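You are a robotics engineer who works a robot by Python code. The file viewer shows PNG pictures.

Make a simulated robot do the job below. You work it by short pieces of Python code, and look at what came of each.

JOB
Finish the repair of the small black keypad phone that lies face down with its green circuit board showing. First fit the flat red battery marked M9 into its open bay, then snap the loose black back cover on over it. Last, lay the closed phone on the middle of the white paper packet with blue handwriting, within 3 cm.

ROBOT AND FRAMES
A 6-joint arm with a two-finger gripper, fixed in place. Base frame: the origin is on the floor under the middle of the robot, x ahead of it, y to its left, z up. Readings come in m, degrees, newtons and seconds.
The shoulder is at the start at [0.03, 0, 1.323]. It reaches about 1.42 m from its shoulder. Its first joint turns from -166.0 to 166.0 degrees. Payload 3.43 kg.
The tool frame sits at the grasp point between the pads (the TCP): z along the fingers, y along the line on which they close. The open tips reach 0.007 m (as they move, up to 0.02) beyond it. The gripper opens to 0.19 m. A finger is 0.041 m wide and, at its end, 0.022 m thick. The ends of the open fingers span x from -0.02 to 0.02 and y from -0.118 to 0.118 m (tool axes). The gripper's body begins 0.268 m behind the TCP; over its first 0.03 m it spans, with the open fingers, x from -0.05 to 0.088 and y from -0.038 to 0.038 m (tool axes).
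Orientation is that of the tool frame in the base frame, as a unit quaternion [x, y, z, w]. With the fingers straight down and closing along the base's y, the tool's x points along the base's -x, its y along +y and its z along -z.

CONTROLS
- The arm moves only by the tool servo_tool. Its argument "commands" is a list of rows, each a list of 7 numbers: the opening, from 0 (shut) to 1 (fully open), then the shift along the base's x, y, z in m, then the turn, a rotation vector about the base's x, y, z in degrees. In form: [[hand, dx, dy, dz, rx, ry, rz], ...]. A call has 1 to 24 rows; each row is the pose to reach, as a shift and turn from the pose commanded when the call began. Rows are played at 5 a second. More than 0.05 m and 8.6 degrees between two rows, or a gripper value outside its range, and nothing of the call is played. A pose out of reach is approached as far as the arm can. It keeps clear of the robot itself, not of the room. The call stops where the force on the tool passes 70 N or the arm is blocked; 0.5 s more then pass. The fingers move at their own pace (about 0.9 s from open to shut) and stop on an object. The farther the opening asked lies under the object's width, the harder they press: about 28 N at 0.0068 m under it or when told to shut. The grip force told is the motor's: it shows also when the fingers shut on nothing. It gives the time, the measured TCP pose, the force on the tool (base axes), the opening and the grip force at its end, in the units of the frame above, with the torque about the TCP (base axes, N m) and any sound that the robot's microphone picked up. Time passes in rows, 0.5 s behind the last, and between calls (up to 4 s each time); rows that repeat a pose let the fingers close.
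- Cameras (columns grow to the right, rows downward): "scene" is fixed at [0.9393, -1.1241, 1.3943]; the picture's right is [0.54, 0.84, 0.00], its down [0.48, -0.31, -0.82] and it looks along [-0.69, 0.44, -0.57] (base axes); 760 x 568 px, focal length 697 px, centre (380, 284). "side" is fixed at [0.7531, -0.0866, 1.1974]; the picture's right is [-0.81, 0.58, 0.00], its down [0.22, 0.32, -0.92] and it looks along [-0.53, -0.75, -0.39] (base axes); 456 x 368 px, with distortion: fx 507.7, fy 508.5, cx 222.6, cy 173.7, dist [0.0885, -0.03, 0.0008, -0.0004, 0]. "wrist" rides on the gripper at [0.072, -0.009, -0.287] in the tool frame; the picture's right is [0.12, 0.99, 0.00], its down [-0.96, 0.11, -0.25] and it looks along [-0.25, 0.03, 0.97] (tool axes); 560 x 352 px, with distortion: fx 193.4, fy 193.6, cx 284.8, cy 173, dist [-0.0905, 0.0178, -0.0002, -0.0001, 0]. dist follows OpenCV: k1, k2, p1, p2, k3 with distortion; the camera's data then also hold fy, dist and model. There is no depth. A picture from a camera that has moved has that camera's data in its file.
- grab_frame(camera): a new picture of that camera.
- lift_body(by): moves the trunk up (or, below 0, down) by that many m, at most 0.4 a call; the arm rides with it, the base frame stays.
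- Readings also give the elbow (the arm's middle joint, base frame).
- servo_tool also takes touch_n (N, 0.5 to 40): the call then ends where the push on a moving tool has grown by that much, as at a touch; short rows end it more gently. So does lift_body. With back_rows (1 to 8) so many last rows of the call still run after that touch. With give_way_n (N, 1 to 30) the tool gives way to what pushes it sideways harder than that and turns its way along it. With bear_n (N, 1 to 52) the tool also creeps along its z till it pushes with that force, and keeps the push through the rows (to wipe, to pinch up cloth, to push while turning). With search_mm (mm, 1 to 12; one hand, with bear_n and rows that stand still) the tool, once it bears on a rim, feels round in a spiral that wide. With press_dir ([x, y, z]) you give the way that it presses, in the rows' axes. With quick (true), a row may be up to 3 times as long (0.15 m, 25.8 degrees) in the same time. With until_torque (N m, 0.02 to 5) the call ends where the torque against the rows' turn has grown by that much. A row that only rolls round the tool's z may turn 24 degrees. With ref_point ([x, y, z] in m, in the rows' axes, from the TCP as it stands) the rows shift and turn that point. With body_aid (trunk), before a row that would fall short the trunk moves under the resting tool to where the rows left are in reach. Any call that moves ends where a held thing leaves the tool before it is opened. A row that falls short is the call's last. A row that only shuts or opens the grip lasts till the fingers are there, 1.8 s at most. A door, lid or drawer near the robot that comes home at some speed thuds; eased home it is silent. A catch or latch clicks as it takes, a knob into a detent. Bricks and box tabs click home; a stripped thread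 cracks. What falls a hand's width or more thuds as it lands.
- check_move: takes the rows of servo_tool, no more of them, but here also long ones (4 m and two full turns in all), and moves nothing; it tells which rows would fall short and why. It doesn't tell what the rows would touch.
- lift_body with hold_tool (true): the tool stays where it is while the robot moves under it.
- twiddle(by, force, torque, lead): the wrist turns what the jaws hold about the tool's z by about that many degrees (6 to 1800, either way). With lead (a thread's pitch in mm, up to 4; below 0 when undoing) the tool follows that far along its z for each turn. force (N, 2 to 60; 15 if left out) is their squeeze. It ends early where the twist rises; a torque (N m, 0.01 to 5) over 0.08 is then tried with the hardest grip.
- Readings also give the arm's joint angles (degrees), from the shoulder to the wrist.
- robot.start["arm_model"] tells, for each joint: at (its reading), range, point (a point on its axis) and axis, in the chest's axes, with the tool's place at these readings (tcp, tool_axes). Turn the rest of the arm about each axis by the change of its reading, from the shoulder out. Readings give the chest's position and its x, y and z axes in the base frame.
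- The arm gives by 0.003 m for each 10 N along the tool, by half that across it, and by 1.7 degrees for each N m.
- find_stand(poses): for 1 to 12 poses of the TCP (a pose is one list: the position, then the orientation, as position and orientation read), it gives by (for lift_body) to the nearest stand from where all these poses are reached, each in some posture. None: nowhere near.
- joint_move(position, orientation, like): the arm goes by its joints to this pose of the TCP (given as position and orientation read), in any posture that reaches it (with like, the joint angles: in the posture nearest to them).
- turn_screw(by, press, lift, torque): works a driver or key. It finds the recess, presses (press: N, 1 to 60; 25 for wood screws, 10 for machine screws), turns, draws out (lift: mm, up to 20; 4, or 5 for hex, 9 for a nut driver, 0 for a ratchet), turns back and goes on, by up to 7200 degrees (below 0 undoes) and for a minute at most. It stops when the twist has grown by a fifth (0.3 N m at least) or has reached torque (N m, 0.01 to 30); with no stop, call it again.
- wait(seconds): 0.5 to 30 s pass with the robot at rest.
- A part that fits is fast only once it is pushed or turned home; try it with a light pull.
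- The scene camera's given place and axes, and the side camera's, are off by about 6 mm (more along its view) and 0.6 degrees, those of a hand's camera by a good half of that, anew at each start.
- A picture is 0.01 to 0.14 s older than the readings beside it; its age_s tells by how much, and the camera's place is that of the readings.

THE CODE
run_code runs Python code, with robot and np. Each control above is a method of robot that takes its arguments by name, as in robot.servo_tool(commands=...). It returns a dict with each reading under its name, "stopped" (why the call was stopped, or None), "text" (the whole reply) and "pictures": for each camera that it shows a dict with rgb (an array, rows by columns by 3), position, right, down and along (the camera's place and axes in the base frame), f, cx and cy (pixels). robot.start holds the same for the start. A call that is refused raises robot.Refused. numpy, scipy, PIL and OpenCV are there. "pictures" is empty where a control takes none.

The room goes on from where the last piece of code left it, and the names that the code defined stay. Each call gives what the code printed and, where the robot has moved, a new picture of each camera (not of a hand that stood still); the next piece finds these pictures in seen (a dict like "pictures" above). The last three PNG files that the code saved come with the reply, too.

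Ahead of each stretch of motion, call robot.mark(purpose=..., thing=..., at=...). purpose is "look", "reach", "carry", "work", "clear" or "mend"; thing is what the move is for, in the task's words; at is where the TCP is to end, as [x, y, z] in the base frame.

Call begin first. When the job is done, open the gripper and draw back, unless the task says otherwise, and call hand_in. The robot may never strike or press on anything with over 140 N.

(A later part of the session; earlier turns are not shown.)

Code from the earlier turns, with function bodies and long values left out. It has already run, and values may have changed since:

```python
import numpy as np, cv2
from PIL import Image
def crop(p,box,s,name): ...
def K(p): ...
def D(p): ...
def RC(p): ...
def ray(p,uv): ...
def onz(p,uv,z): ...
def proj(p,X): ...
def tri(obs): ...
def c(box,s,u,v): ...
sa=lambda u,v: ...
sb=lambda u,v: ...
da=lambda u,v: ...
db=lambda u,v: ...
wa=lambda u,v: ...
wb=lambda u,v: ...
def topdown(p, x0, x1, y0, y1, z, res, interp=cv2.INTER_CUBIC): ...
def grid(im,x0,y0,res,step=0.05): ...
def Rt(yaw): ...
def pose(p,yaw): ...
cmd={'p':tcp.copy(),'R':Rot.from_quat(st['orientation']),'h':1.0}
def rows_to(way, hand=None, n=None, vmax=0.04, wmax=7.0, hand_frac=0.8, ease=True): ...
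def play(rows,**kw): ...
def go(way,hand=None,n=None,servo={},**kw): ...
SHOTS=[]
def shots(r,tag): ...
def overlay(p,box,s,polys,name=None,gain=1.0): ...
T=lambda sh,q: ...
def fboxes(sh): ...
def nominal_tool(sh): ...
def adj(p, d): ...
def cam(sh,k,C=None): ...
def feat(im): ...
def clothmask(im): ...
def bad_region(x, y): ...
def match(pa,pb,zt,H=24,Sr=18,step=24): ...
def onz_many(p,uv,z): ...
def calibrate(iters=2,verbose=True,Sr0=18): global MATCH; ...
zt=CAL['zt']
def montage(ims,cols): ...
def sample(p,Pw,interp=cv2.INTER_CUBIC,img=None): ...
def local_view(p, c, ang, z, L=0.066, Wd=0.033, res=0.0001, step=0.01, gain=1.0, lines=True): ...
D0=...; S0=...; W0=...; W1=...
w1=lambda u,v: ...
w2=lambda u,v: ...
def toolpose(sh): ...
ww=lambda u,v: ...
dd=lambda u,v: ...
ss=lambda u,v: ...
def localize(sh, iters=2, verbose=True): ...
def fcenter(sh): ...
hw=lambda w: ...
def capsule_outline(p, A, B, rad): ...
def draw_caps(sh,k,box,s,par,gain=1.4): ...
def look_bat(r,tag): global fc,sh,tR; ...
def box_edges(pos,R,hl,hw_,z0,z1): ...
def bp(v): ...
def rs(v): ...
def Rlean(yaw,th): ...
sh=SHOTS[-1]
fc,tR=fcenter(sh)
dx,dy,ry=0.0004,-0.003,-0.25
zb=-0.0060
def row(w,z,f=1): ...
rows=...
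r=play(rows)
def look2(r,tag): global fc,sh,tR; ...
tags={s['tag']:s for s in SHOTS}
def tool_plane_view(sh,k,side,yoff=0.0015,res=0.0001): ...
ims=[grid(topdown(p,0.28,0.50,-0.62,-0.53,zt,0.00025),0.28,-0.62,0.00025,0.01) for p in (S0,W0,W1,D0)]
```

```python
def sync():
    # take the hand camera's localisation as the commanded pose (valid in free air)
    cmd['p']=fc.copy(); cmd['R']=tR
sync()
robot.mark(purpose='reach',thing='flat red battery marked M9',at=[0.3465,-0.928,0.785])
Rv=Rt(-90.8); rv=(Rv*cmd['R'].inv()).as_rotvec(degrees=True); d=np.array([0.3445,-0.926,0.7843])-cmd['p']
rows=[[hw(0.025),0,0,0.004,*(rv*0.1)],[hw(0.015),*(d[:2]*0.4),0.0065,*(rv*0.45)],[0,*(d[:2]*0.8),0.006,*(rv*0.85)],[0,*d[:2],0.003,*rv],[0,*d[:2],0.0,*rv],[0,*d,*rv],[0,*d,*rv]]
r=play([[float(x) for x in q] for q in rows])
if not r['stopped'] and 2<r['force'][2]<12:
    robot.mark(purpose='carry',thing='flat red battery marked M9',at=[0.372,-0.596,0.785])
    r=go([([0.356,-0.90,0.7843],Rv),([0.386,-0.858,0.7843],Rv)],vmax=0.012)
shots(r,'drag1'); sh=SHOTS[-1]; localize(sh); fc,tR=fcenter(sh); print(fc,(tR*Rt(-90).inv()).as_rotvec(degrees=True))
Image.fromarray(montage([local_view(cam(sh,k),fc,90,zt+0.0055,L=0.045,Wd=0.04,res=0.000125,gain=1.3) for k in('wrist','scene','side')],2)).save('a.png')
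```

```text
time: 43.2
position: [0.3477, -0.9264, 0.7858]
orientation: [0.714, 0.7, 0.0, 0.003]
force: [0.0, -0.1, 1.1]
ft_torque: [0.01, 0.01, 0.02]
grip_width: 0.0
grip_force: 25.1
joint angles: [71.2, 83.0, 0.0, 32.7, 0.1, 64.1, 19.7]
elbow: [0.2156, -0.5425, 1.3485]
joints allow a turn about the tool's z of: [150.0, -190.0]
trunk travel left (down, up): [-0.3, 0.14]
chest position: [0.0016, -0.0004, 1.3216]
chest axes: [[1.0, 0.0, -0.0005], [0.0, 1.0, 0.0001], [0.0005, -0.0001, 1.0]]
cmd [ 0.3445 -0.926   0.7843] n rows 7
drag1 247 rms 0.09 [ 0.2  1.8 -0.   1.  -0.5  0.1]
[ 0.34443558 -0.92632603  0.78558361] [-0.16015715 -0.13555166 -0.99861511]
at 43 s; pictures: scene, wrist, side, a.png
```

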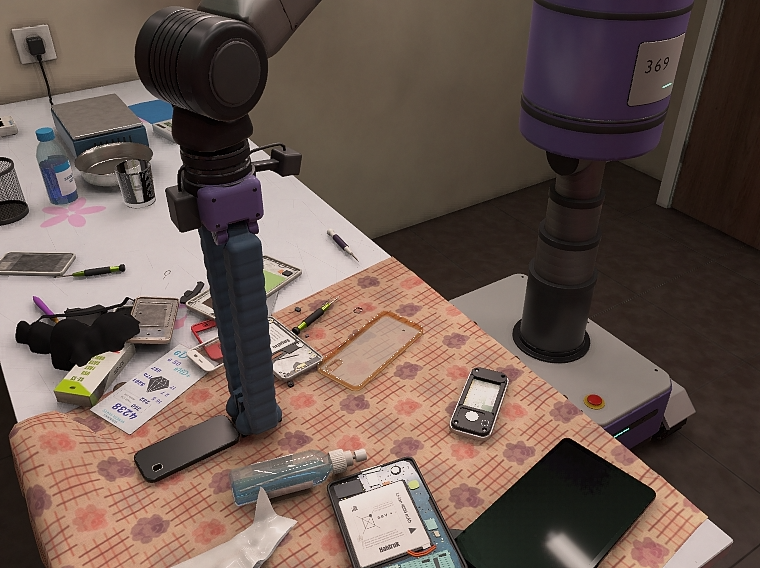

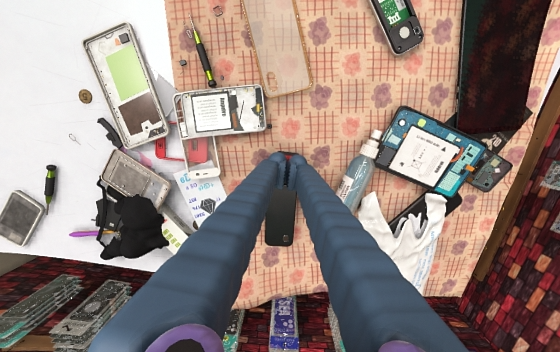

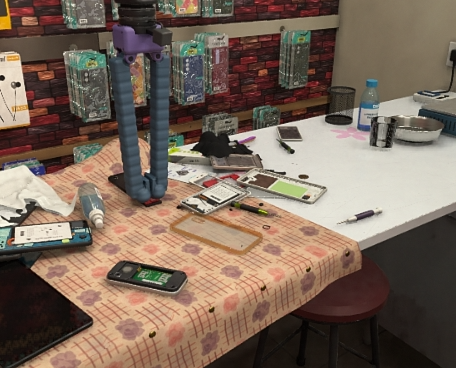

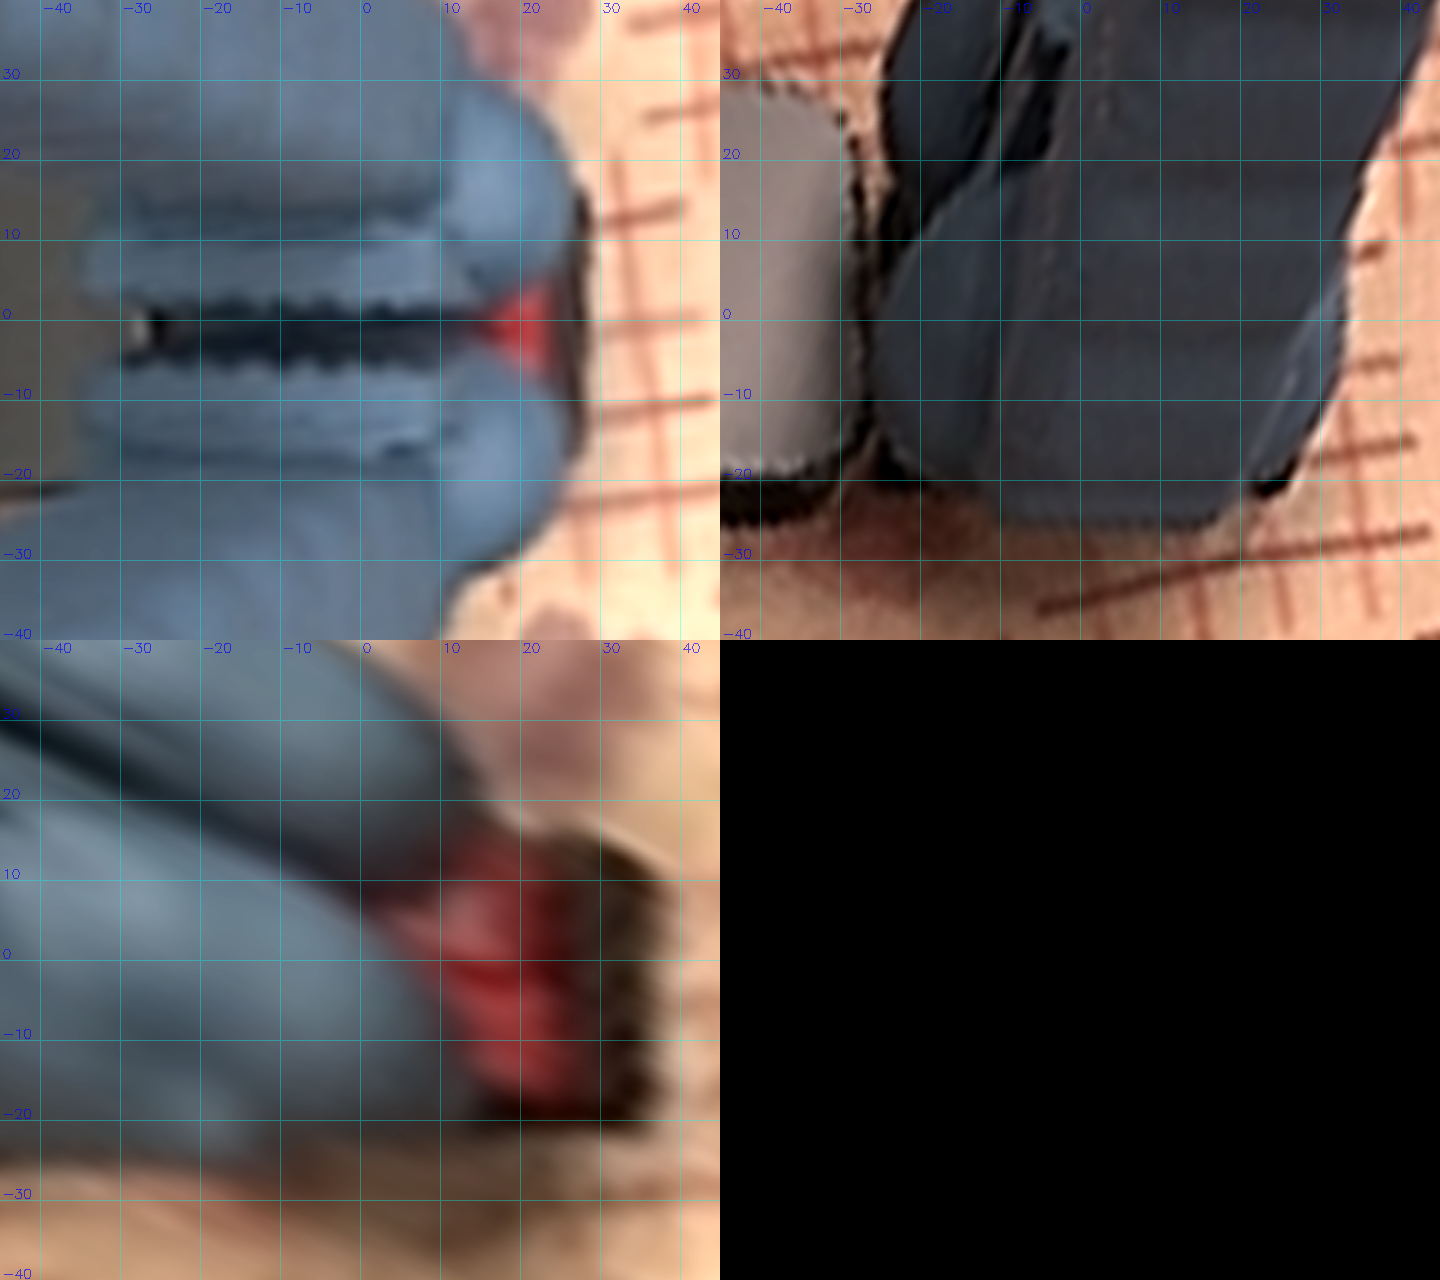

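```python
robot.mark(purpose='carry',thing='flat red battery marked M9',at=[0.372,-0.596,0.785])
cmd['p'][2]=0.7843
rows=[[0,0,0,-0.0008,0,0,0]]+[[0,q[1],q[2],-0.0008,0,0,0] for q in rows_to([([0.354,-0.903,0.7843],Rv),([0.386,-0.856,0.7843],Rv)],vmax=0.012)]
r=play(rows,bear_n=5)
def look3(r,tag,L=0.045):
    global sh,fc,tR
    shots(r,tag); sh=SHOTS[-1]; localize(sh); fc,tR=fcenter(sh); print(fc,(tR*Rt(-90).inv()).as_rotvec(degrees=True))
    Image.fromarray(montage([local_view(cam(sh,k),fc,90,zt+0.0055,L=L,Wd=0.04,res=0.000125,gain=1.3) for k in('wrist','scene','side')],2)).save('a.png')
look3(r,'drag2')
```

```text
time: 46.0
position: [0.3874, -0.8592, 0.7854]
orientation: [0.713, 0.701, -0.002, 0.002]
force: [-1.6, -1.8, 5.6]
ft_torque: [0.02, 0.06, 0.0]
grip_width: 0.0
grip_force: 22.5
joint angles: [67.4, 74.4, 0.0, 53.8, 0.0, 51.4, 23.6]
elbow: [0.2485, -0.512, 1.4335]
joints allow a turn about the tool's z of: [150.0, -190.0]
trunk travel left (down, up): [-0.3, 0.14]
chest position: [0.0014, -0.0002, 1.3216]
chest axes: [[1.0, 0.0, -0.0004], [0.0, 1.0, -0.0001], [0.0004, 0.0001, 1.0]]
cmd [ 0.386  -0.856   0.7835] n rows 12
drag2 317 rms 0.151 [-0.3  1.3  1.2 -0.4 -0.6  1.1]
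[ 0.38537217 -0.85763643  0.78515606] [-0.4039485  -0.10117605 -1.02293685]
at 46 s; pictures: scene, wrist, side, a.png
```

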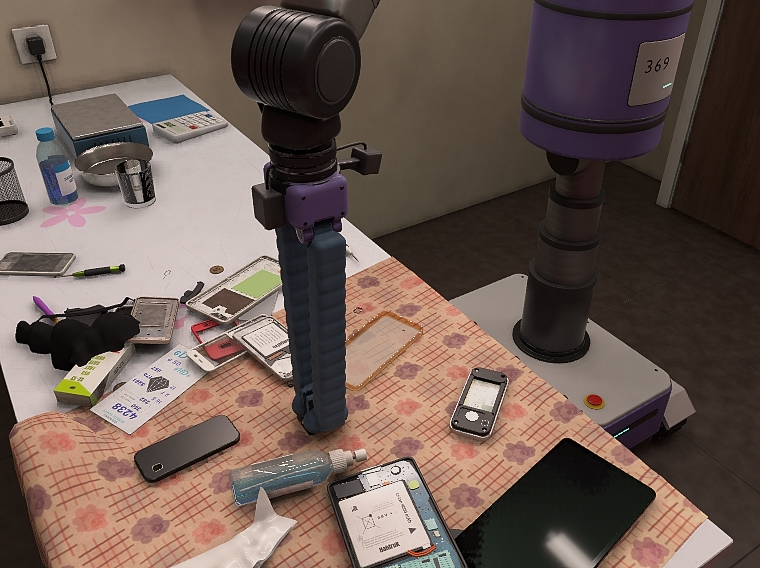

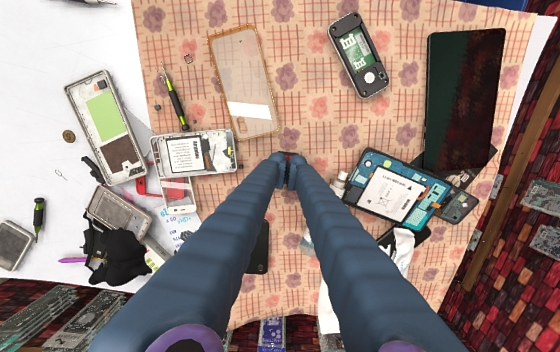

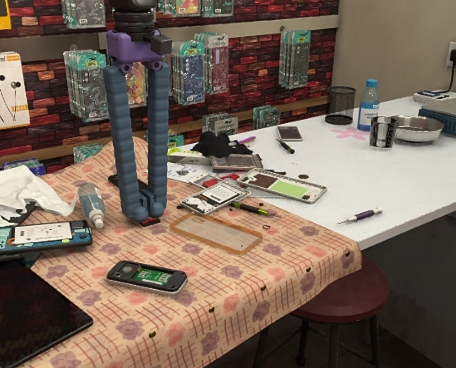

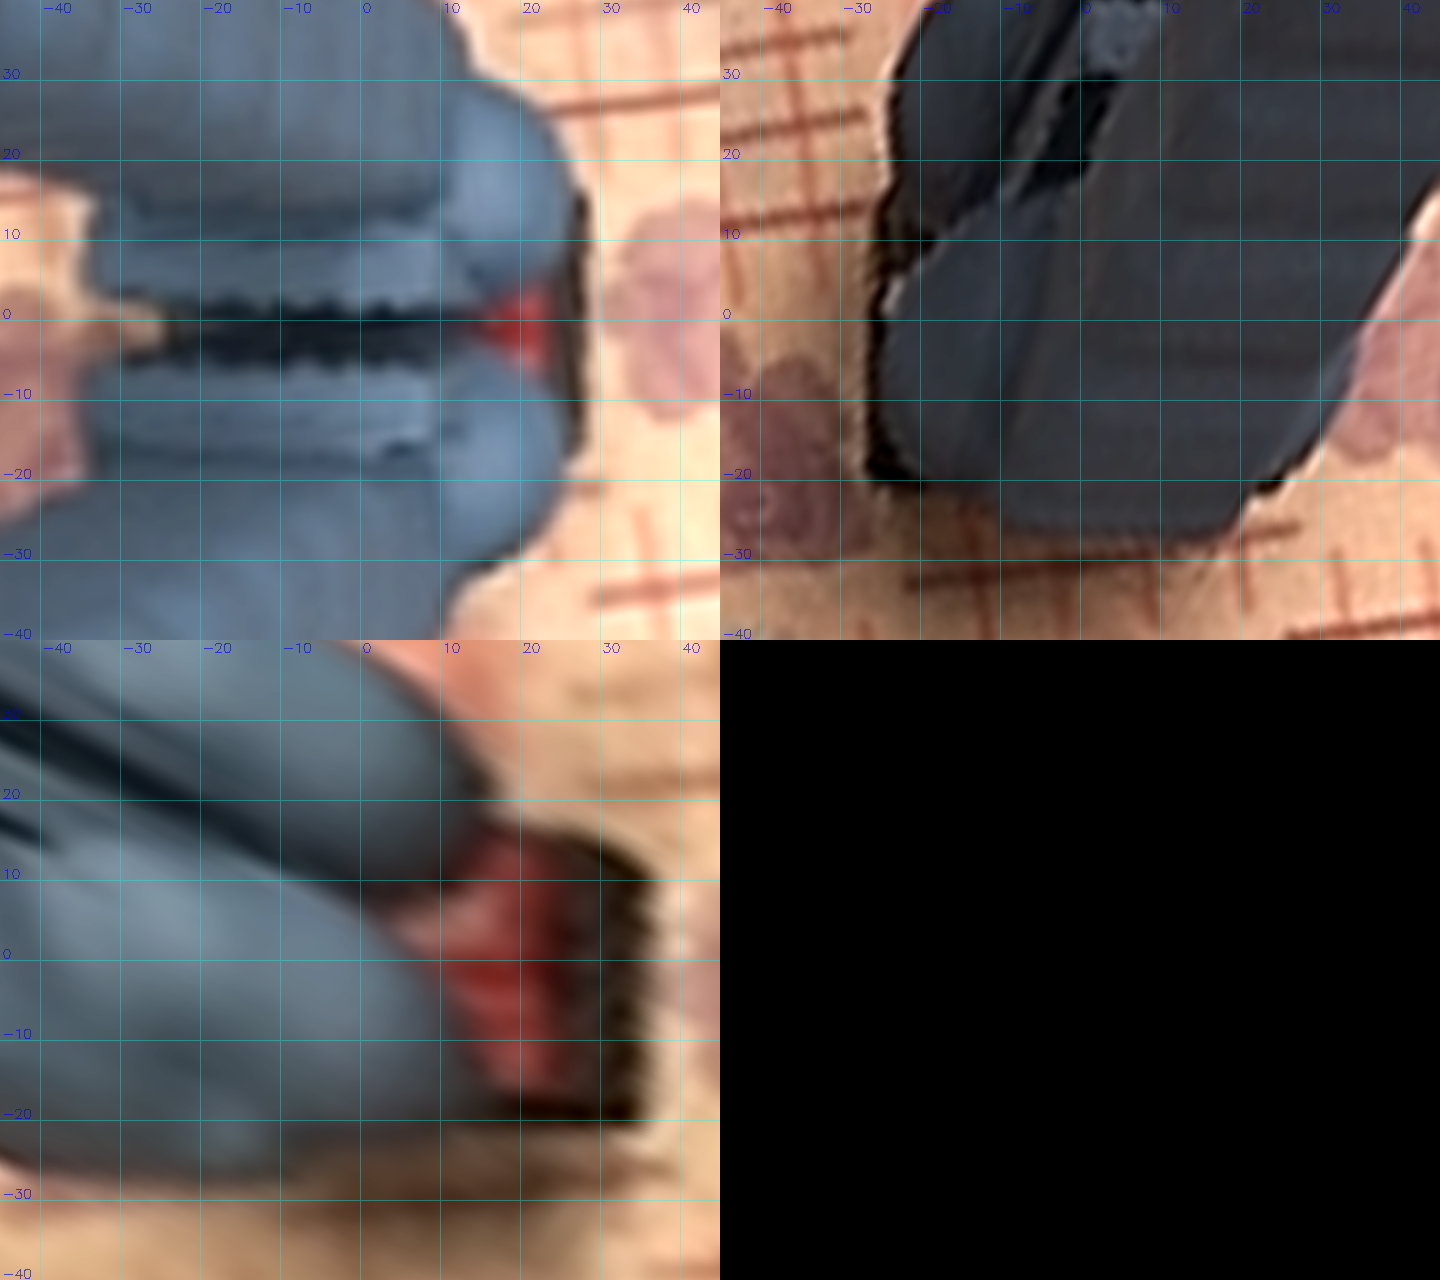

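```python
z=cmd['p'][2]
rows=rows_to([([0.403,-0.812,z],Rv),([0.403,-0.765,z],Rv),([0.380,-0.675,z],Rv),([0.372,-0.62,z],Rv),([0.372,-0.5925,z],Rv)],vmax=0.016)
print(np.round(np.array(rows)[:,1:3]+cmd['p'][:2],3).tolist())
r=play(rows,bear_n=5)
look3(r,'drag3')
```

```text
[[0.388, -0.853], [0.391, -0.847], [0.395, -0.84], [0.399, -0.832], [0.402, -0.822], [0.403, -0.811], [0.403, -0.798], [0.403, -0.784], [0.403, -0.77], [0.402, -0.755], [0.4, -0.74], [0.395, -0.725], [0.39, -0.71], [0.385, -0.696], [0.381, -0.681], [0.378, -0.667], [0.376, -0.654], [0.374, -0.641], [0.372, -0.629], [0.372, -0.619], [0.372, -0.61], [0.372, -0.602], [0.372, -0.596], [0.372, -0.592]]
time: 51.3
position: [0.3744, -0.5944, 0.7856]
orientation: [0.713, 0.701, -0.001, 0.003]
force: [-0.8, -2.7, 4.2]
ft_torque: [0.0, -0.05, 0.05]
grip_width: 0.0
grip_force: 22.4
joint angles: [59.9, 57.1, 0.0, 104.1, -0.1, 18.4, 31.1]
elbow: [0.2865, -0.4367, 1.5953]
joints allow a turn about the tool's z of: [140.0, -200.0]
trunk travel left (down, up): [-0.3, 0.14]
chest position: [0.0015, -0.0004, 1.3216]
chest axes: [[1.0, 0.0, -0.0005], [0.0, 1.0, 0.0], [0.0005, 0.0, 1.0]]
cmd [ 0.372  -0.5925  0.7835] n rows 24
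drag3 246 rms 0.13 [ 1.1  1.5  0.2 -0.3 -0.4  0.4]
[ 0.37400524 -0.59393399  0.78528176] [-0.34680744 -0.09727492 -0.99087248]
at 51 s; pictures: scene, wrist, side, a.png
```

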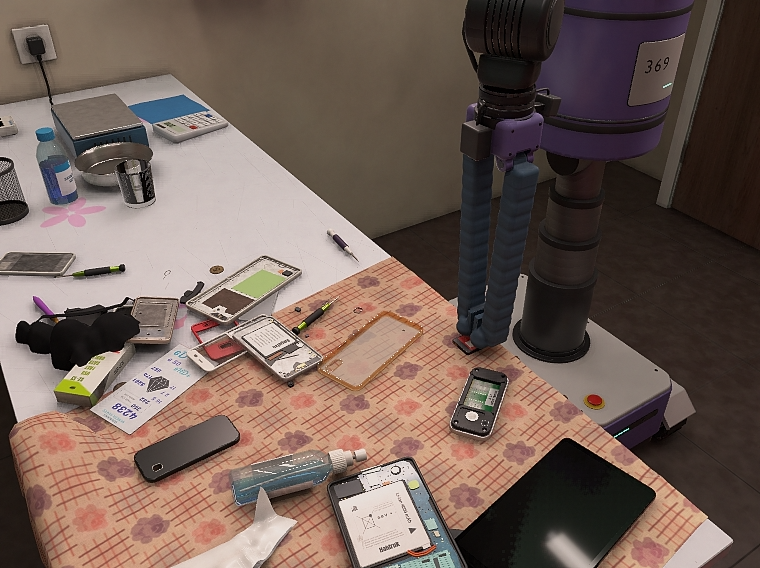

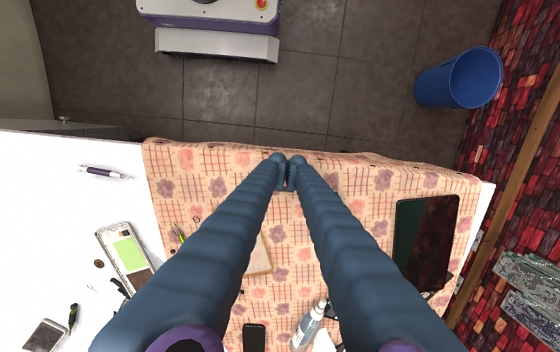

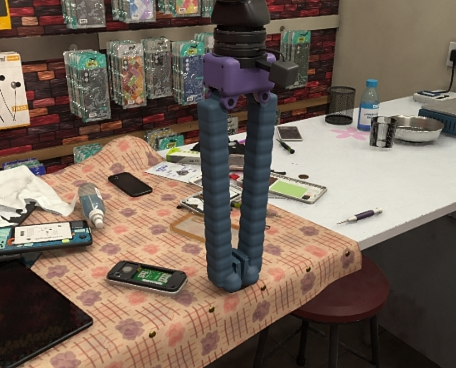

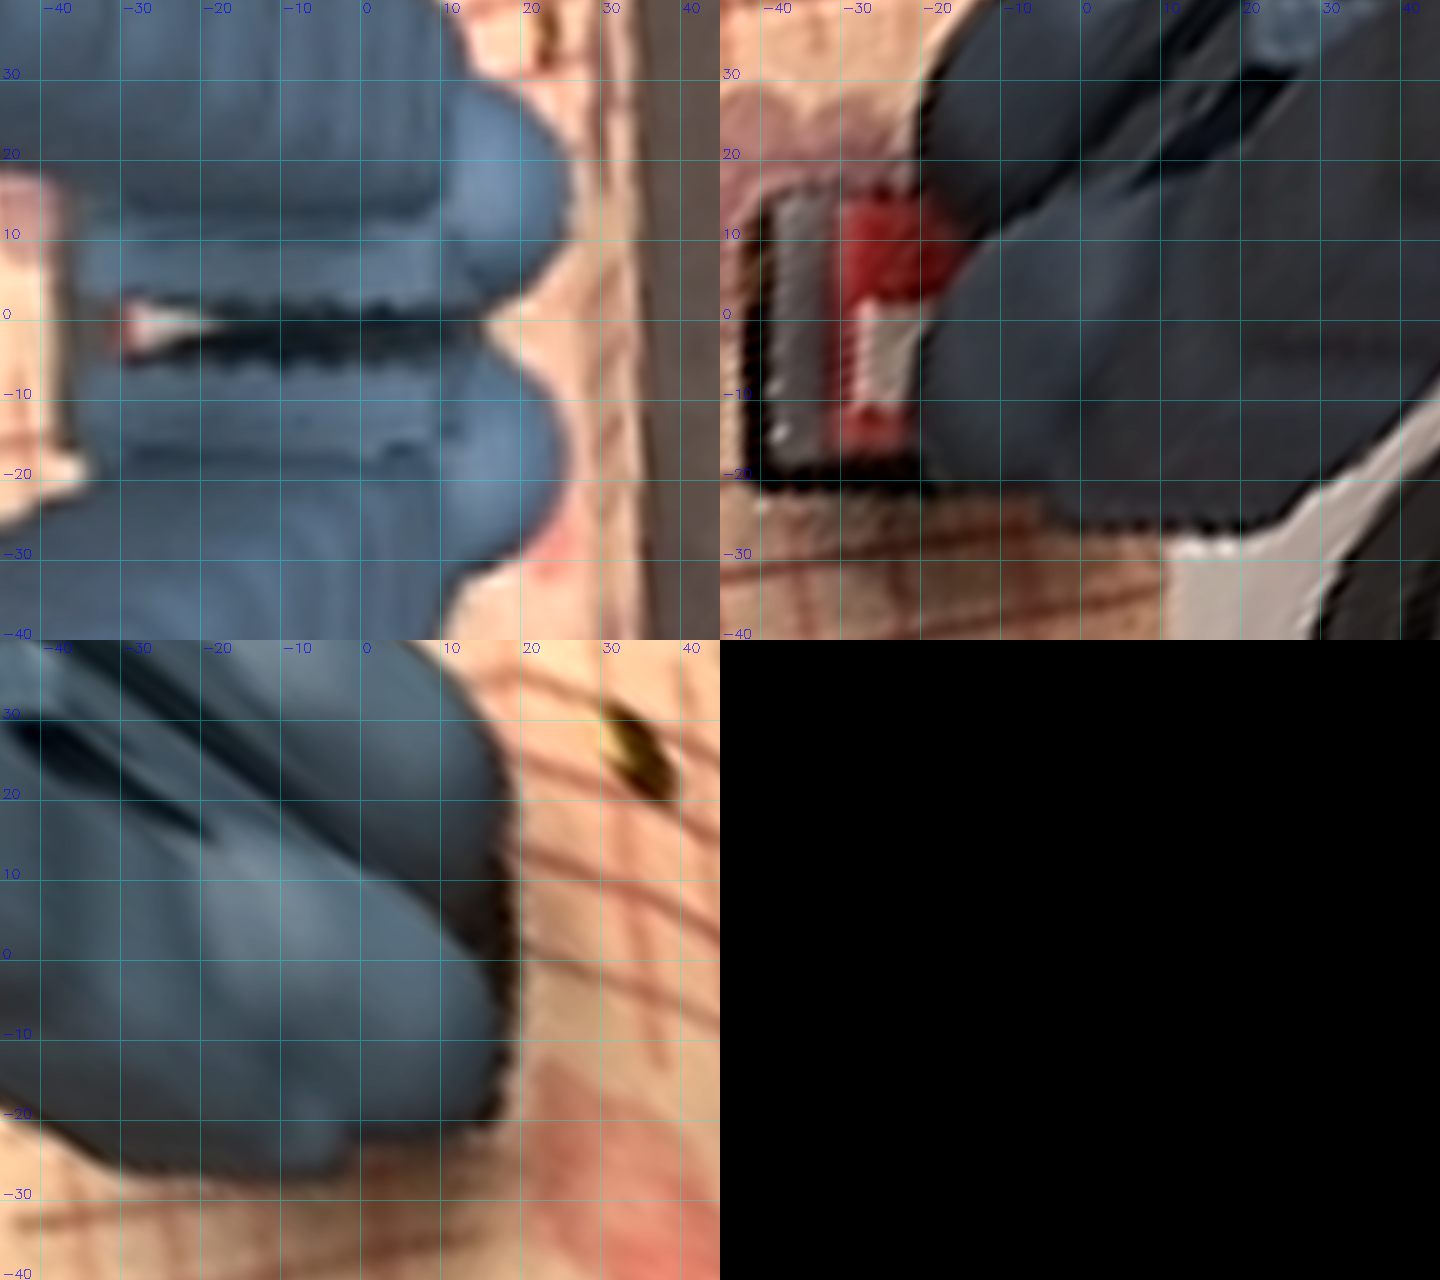

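```python
rows=[[0,0,y,0,0,0,0] for y in (0.001,0.0025,0.004,0.0055,0.006,0.006,0.006)]
r=play(rows,bear_n=5)
look3(r,'drag4')
```

```text
time: 52.9
position: [0.3734, -0.5881, 0.7856]
orientation: [0.713, 0.701, 0.0, 0.003]
force: [-0.2, -1.5, 4.2]
mean force: [0.74, -2.32, 5.0]
ft_torque: [0.01, 0.04, 0.0]
grip_width: 0.0
grip_force: 22.0
joint angles: [59.7, 56.9, 0.0, 104.9, 0.1, 17.8, 31.1]
elbow: [0.2824, -0.4346, 1.5954]
joints allow a turn about the tool's z of: [140.0, -200.0]
trunk travel left (down, up): [-0.3, 0.14]
chest position: [0.0015, -0.0004, 1.3216]
chest axes: [[1.0, 0.0, -0.0004], [0.0, 1.0, 0.0001], [0.0004, -0.0001, 1.0]]
cmd [ 0.372  -0.5865  0.7835] n rows 7
drag4 246 rms 0.123 [ 2.7  0.4  0.5 -0.5 -0.8 -0.2]
[ 0.37407548 -0.58913107  0.7851221 ] [-0.39755534 -0.23139774 -1.04059072]
at 53 s; pictures: scene, wrist, side, a.png
```

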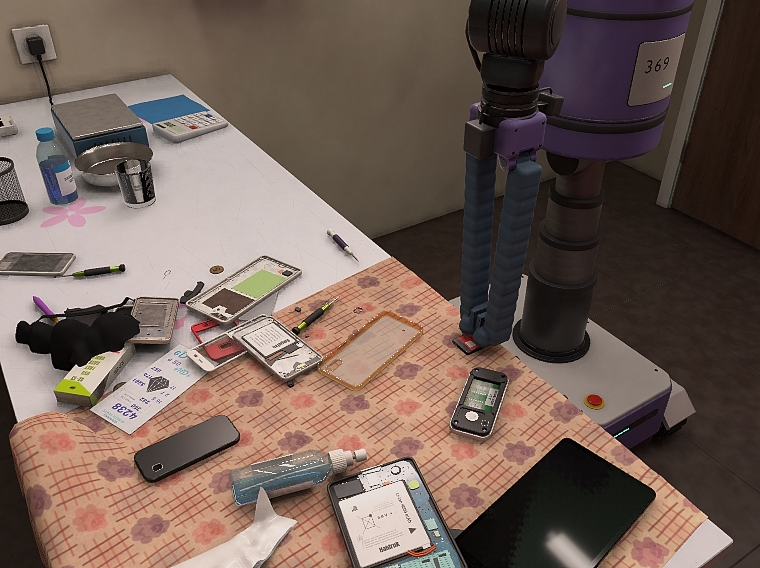

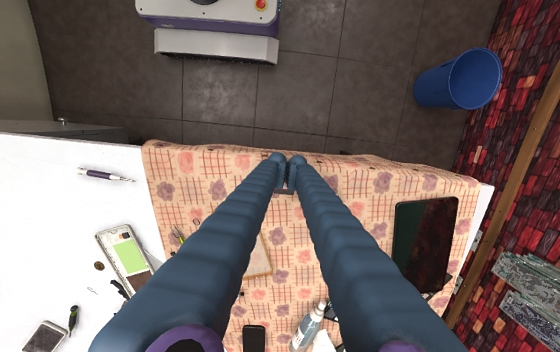

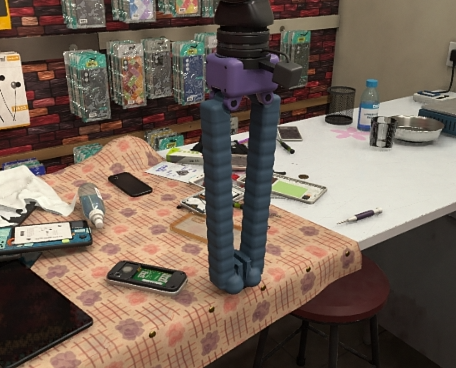

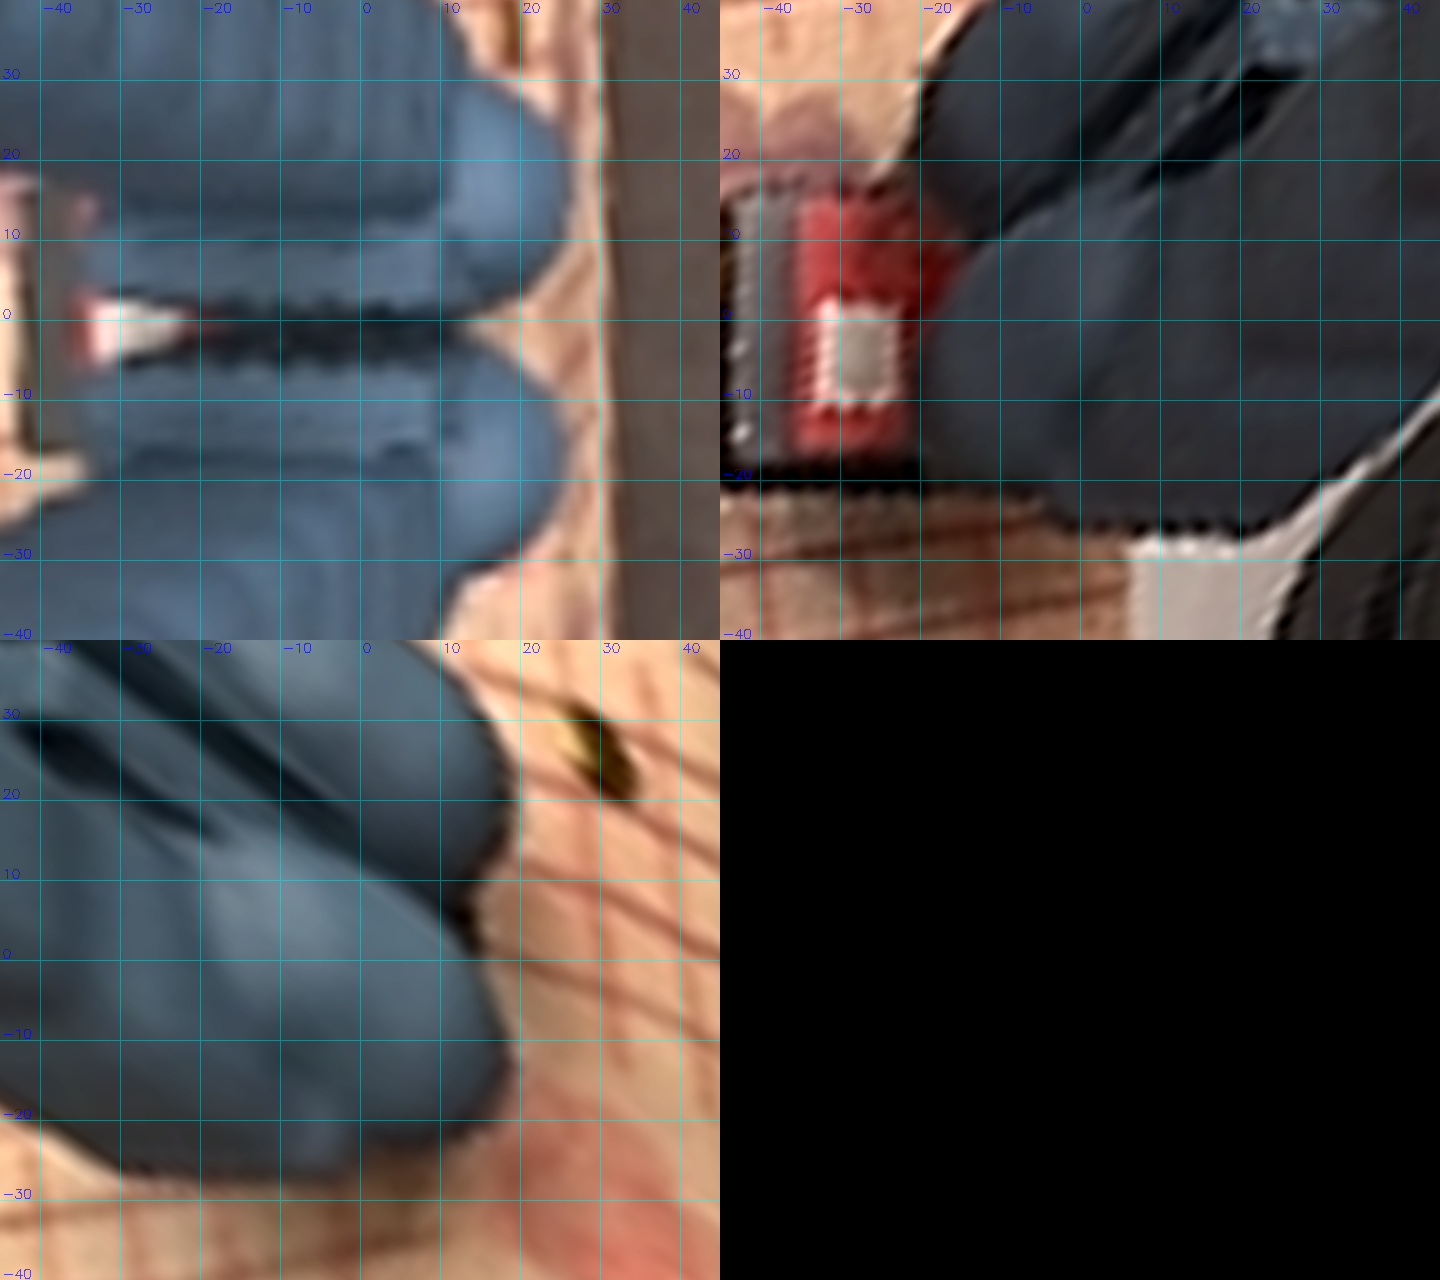

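```python
robot.mark(purpose='mend',thing='flat red battery marked M9',at=[0.374,-0.660,0.782])
cmd['p']=np.array([0.374,-0.5878,0.7835])
rows=[[0,0,-0.0005,0.004,0,0,0],[0,0,-0.004,0.0075,0,0,0],[0,0,-0.018,0.009,0,0,0],[0,0.0004,-0.04,0.009,0,0,0],[0,0.0006,-0.061,0.008,0,0,0],[0,0.0006,-0.071,0.005,0,0,0],[0,0.0006,-0.073,0.001,0,0,0],[0,0.0006,-0.073,-0.0015,0,0,0]]
r=play(rows)
shots(r,'prepush'); sh=SHOTS[-1]; localize(sh); fc,tR=fcenter(sh); print(fc,(tR*Rt(-90).inv()).as_rotvec(degrees=True))
def edge_view(sh):
    Image.fromarray(montage([local_view(cam(sh,k),(0.375,-0.60),90,zt+0.0055,L=0.045,Wd=0.04,res=0.000125,gain=1.3) for k in('wrist','scene','side')]+[overlay(cam(sh,'side'),(190,250,280,320),8,[],None,1.3)],2)).save('a.png')
edge_view(sh)
```

```text
time: 54.9
position: [0.3752, -0.6612, 0.7827]
orientation: [0.712, 0.702, 0.002, 0.001]
force: [-0.6, 0.2, 0.5]
ft_torque: [0.0, 0.01, 0.01]
grip_width: 0.0
grip_force: 25.6
joint angles: [62.6, 60.2, 0.0, 93.9, 0.3, 25.8, 28.1]
elbow: [0.2681, -0.4599, 1.5657]
joints allow a turn about the tool's z of: [140.0, -200.0]
trunk travel left (down, up): [-0.3, 0.14]
chest position: [0.0015, -0.0004, 1.3216]
chest axes: [[1.0, 0.0, -0.0005], [0.0, 1.0, 0.0001], [0.0005, -0.0001, 1.0]]
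cmd [ 0.3746 -0.6608  0.782 ] n rows 8
prepush 269 rms 0.136 [-0.4  1.4  0.5 -0.   0.1 -1.2]
[ 0.37361091 -0.66091991  0.78248416] [ 0.06431572 -0.11450439 -0.93724514]
at 55 s; pictures: scene, wrist, side, a.png
```

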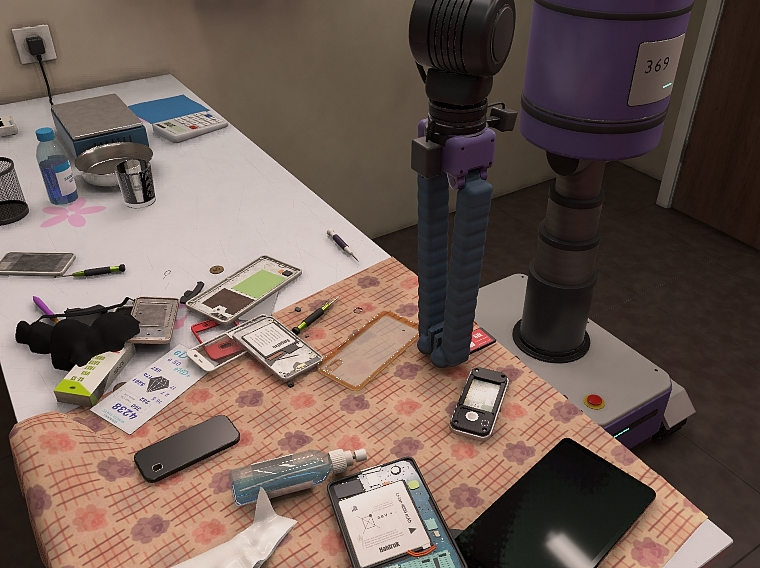

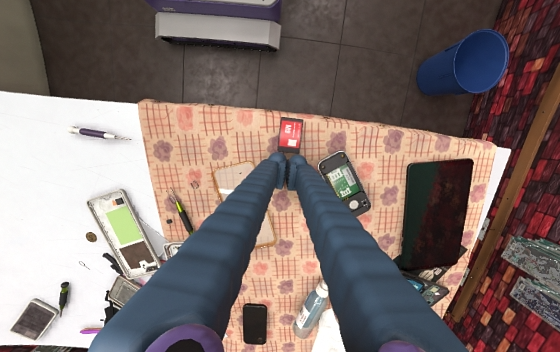

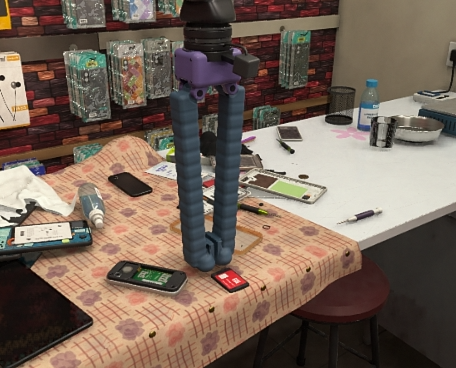

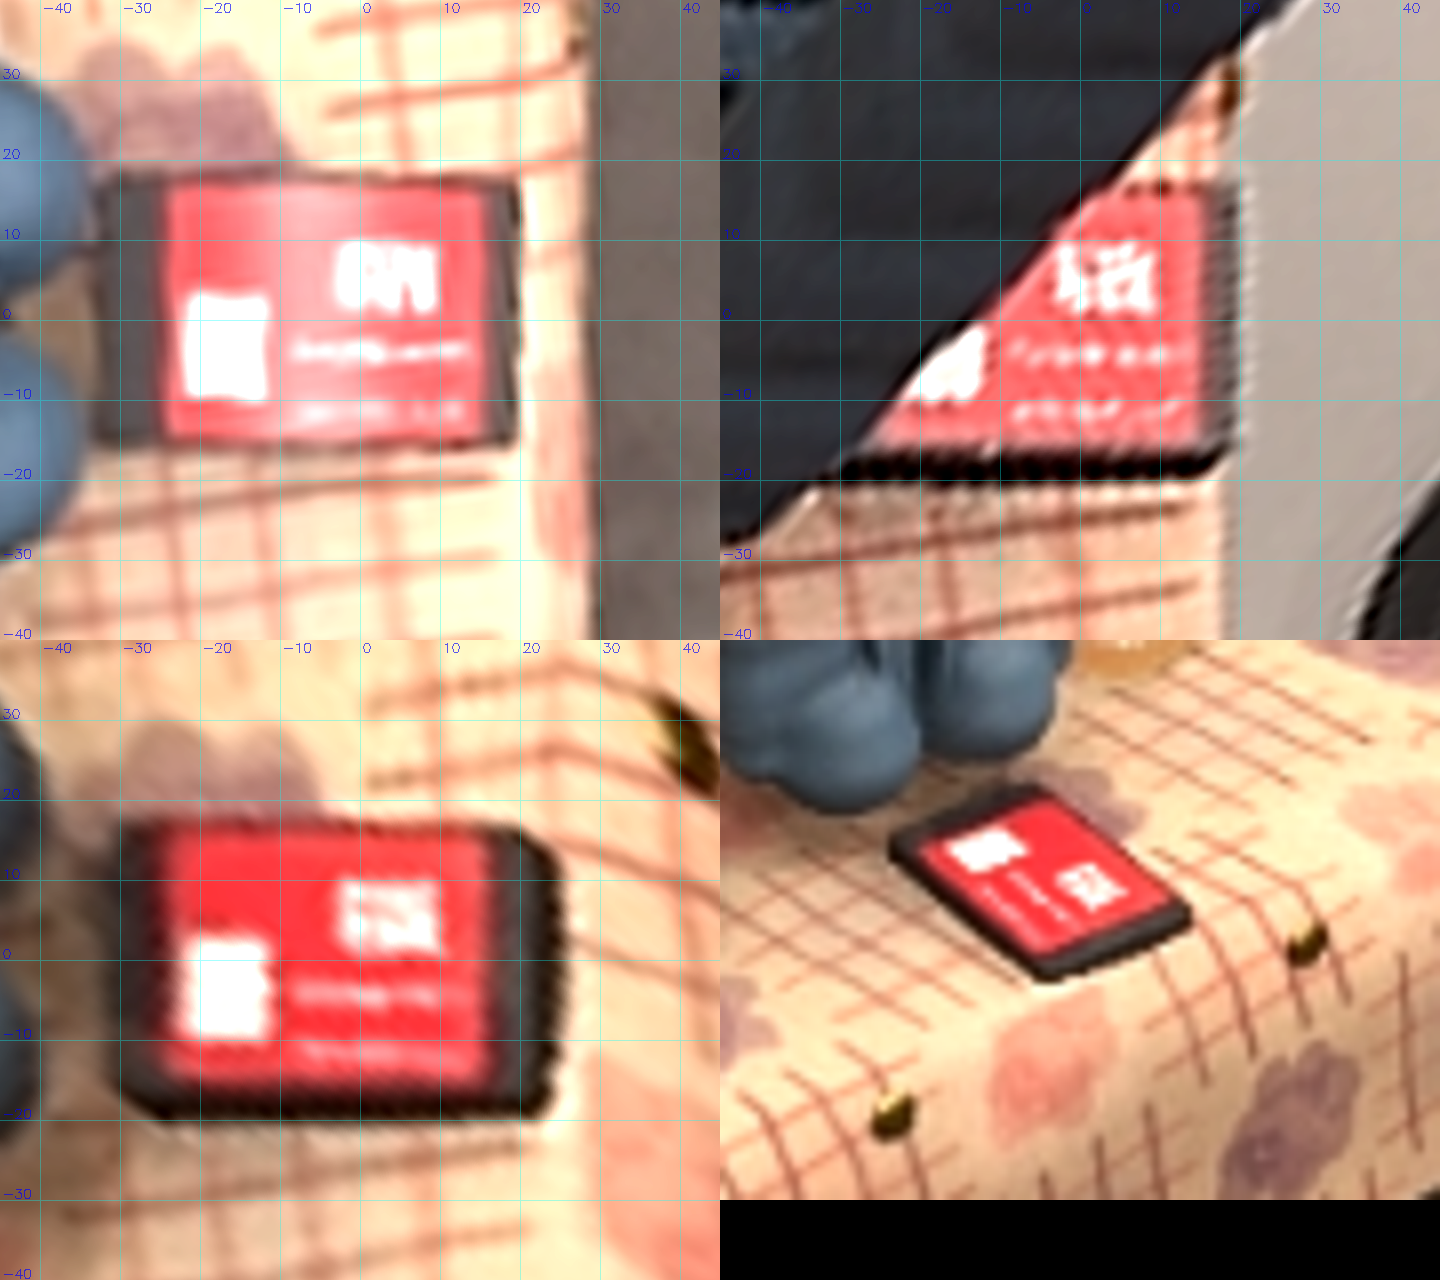

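```python
robot.mark(purpose='work',thing='flat red battery marked M9',at=[0.375,-0.642,0.7813])
ys=[0.002,0.0045,0.0065]+list(0.008+0.0012*np.arange(10))
rows=[[0,0.0008,float(y),-0.0011,0,0,0] for y in ys]
r=play(rows,touch_n=4)
shots(r,'push1'); sh=SHOTS[-1]; localize(sh); fc,tR=fcenter(sh); print(fc,(tR*Rt(-90).inv()).as_rotvec(degrees=True))
edge_view(sh)
```

```text
time: 56.8
position: [0.3758, -0.653, 0.7816]
orientation: [0.712, 0.702, 0.002, 0.001]
force: [0.0, -0.9, 1.4]
ft_torque: [0.0, 0.02, -0.02]
grip_width: 0.0
grip_force: 25.7
joint angles: [62.1, 60.0, 0.0, 94.9, 0.2, 24.9, 28.6]
elbow: [0.2718, -0.4568, 1.5695]
joints allow a turn about the tool's z of: [140.0, -200.0]
trunk travel left (down, up): [-0.3, 0.14]
chest position: [0.0016, -0.0004, 1.3216]
chest axes: [[1.0, 0.0, -0.0005], [0.0, 1.0, 0.0], [0.0005, 0.0, 1.0]]
stopped in row 7: the force on the tool changed by as much as was asked; the commanded pose now lies on the row's line, as far along as the tool got
cmd [ 0.3758 -0.653   0.7816] n rows 13
push1 258 rms 0.125 [1.  1.2 1.7 0.6 1.8 0.1]
[ 0.37535163 -0.65319171  0.78107117] [-0.04715652 -0.08604522 -0.91052114]
at 57 s; pictures: scene, wrist, side, a.png
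```

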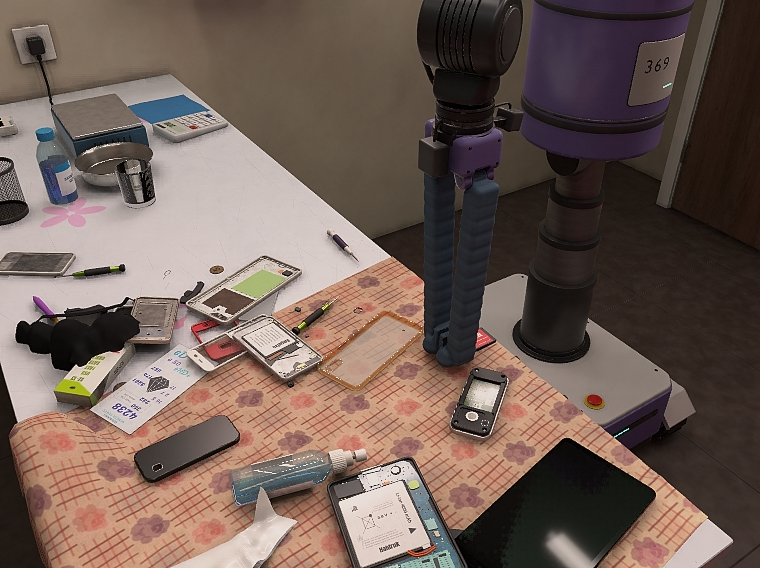

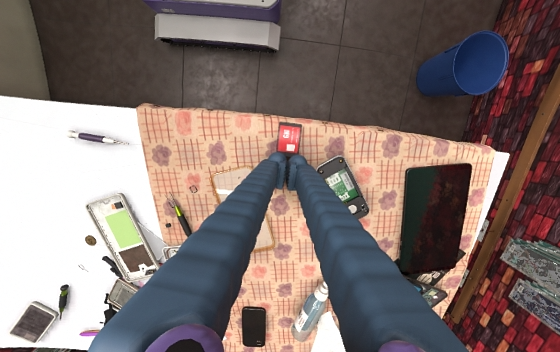

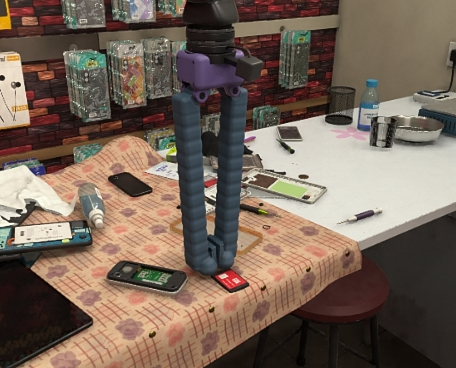

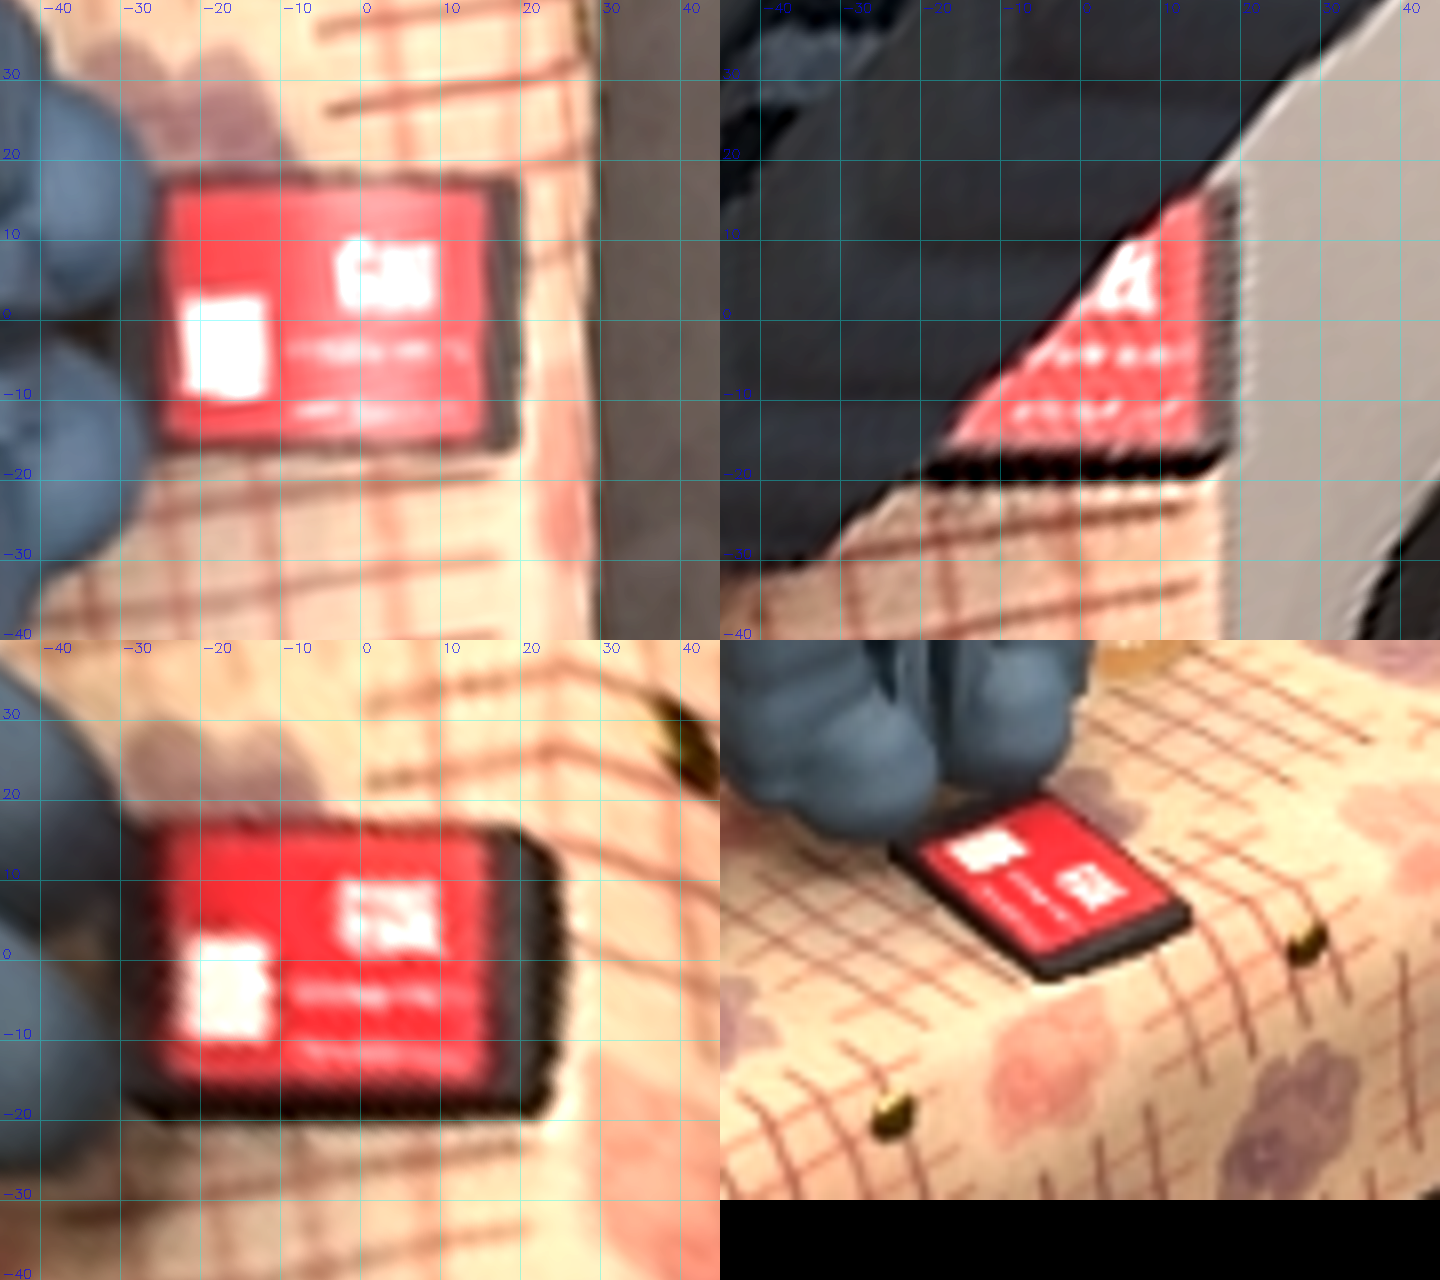

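```python
tags={s['tag']:s for s in SHOTS}
Wd_=cam(tags['drag3'],'wrist')
ims=[grid(topdown(p,-0.10,0.30,-0.72,-0.54,zt-0.001,0.0004),-0.10,-0.72,0.0004,0.02) for p in (S0,Wd_,cam(SHOTS[-1],'side'))]
Image.fromarray(montage(ims,3)).save('a.png')
crop(SHOTS[-1]['pics']['side'],(310,190,456,290),8,'b.png')
crop(tags['drag3']['pics']['wrist'],(40,110,200,220),7,'c.png')
```

```text
at 57 s; pictures: a.png, b.png, c.png
```

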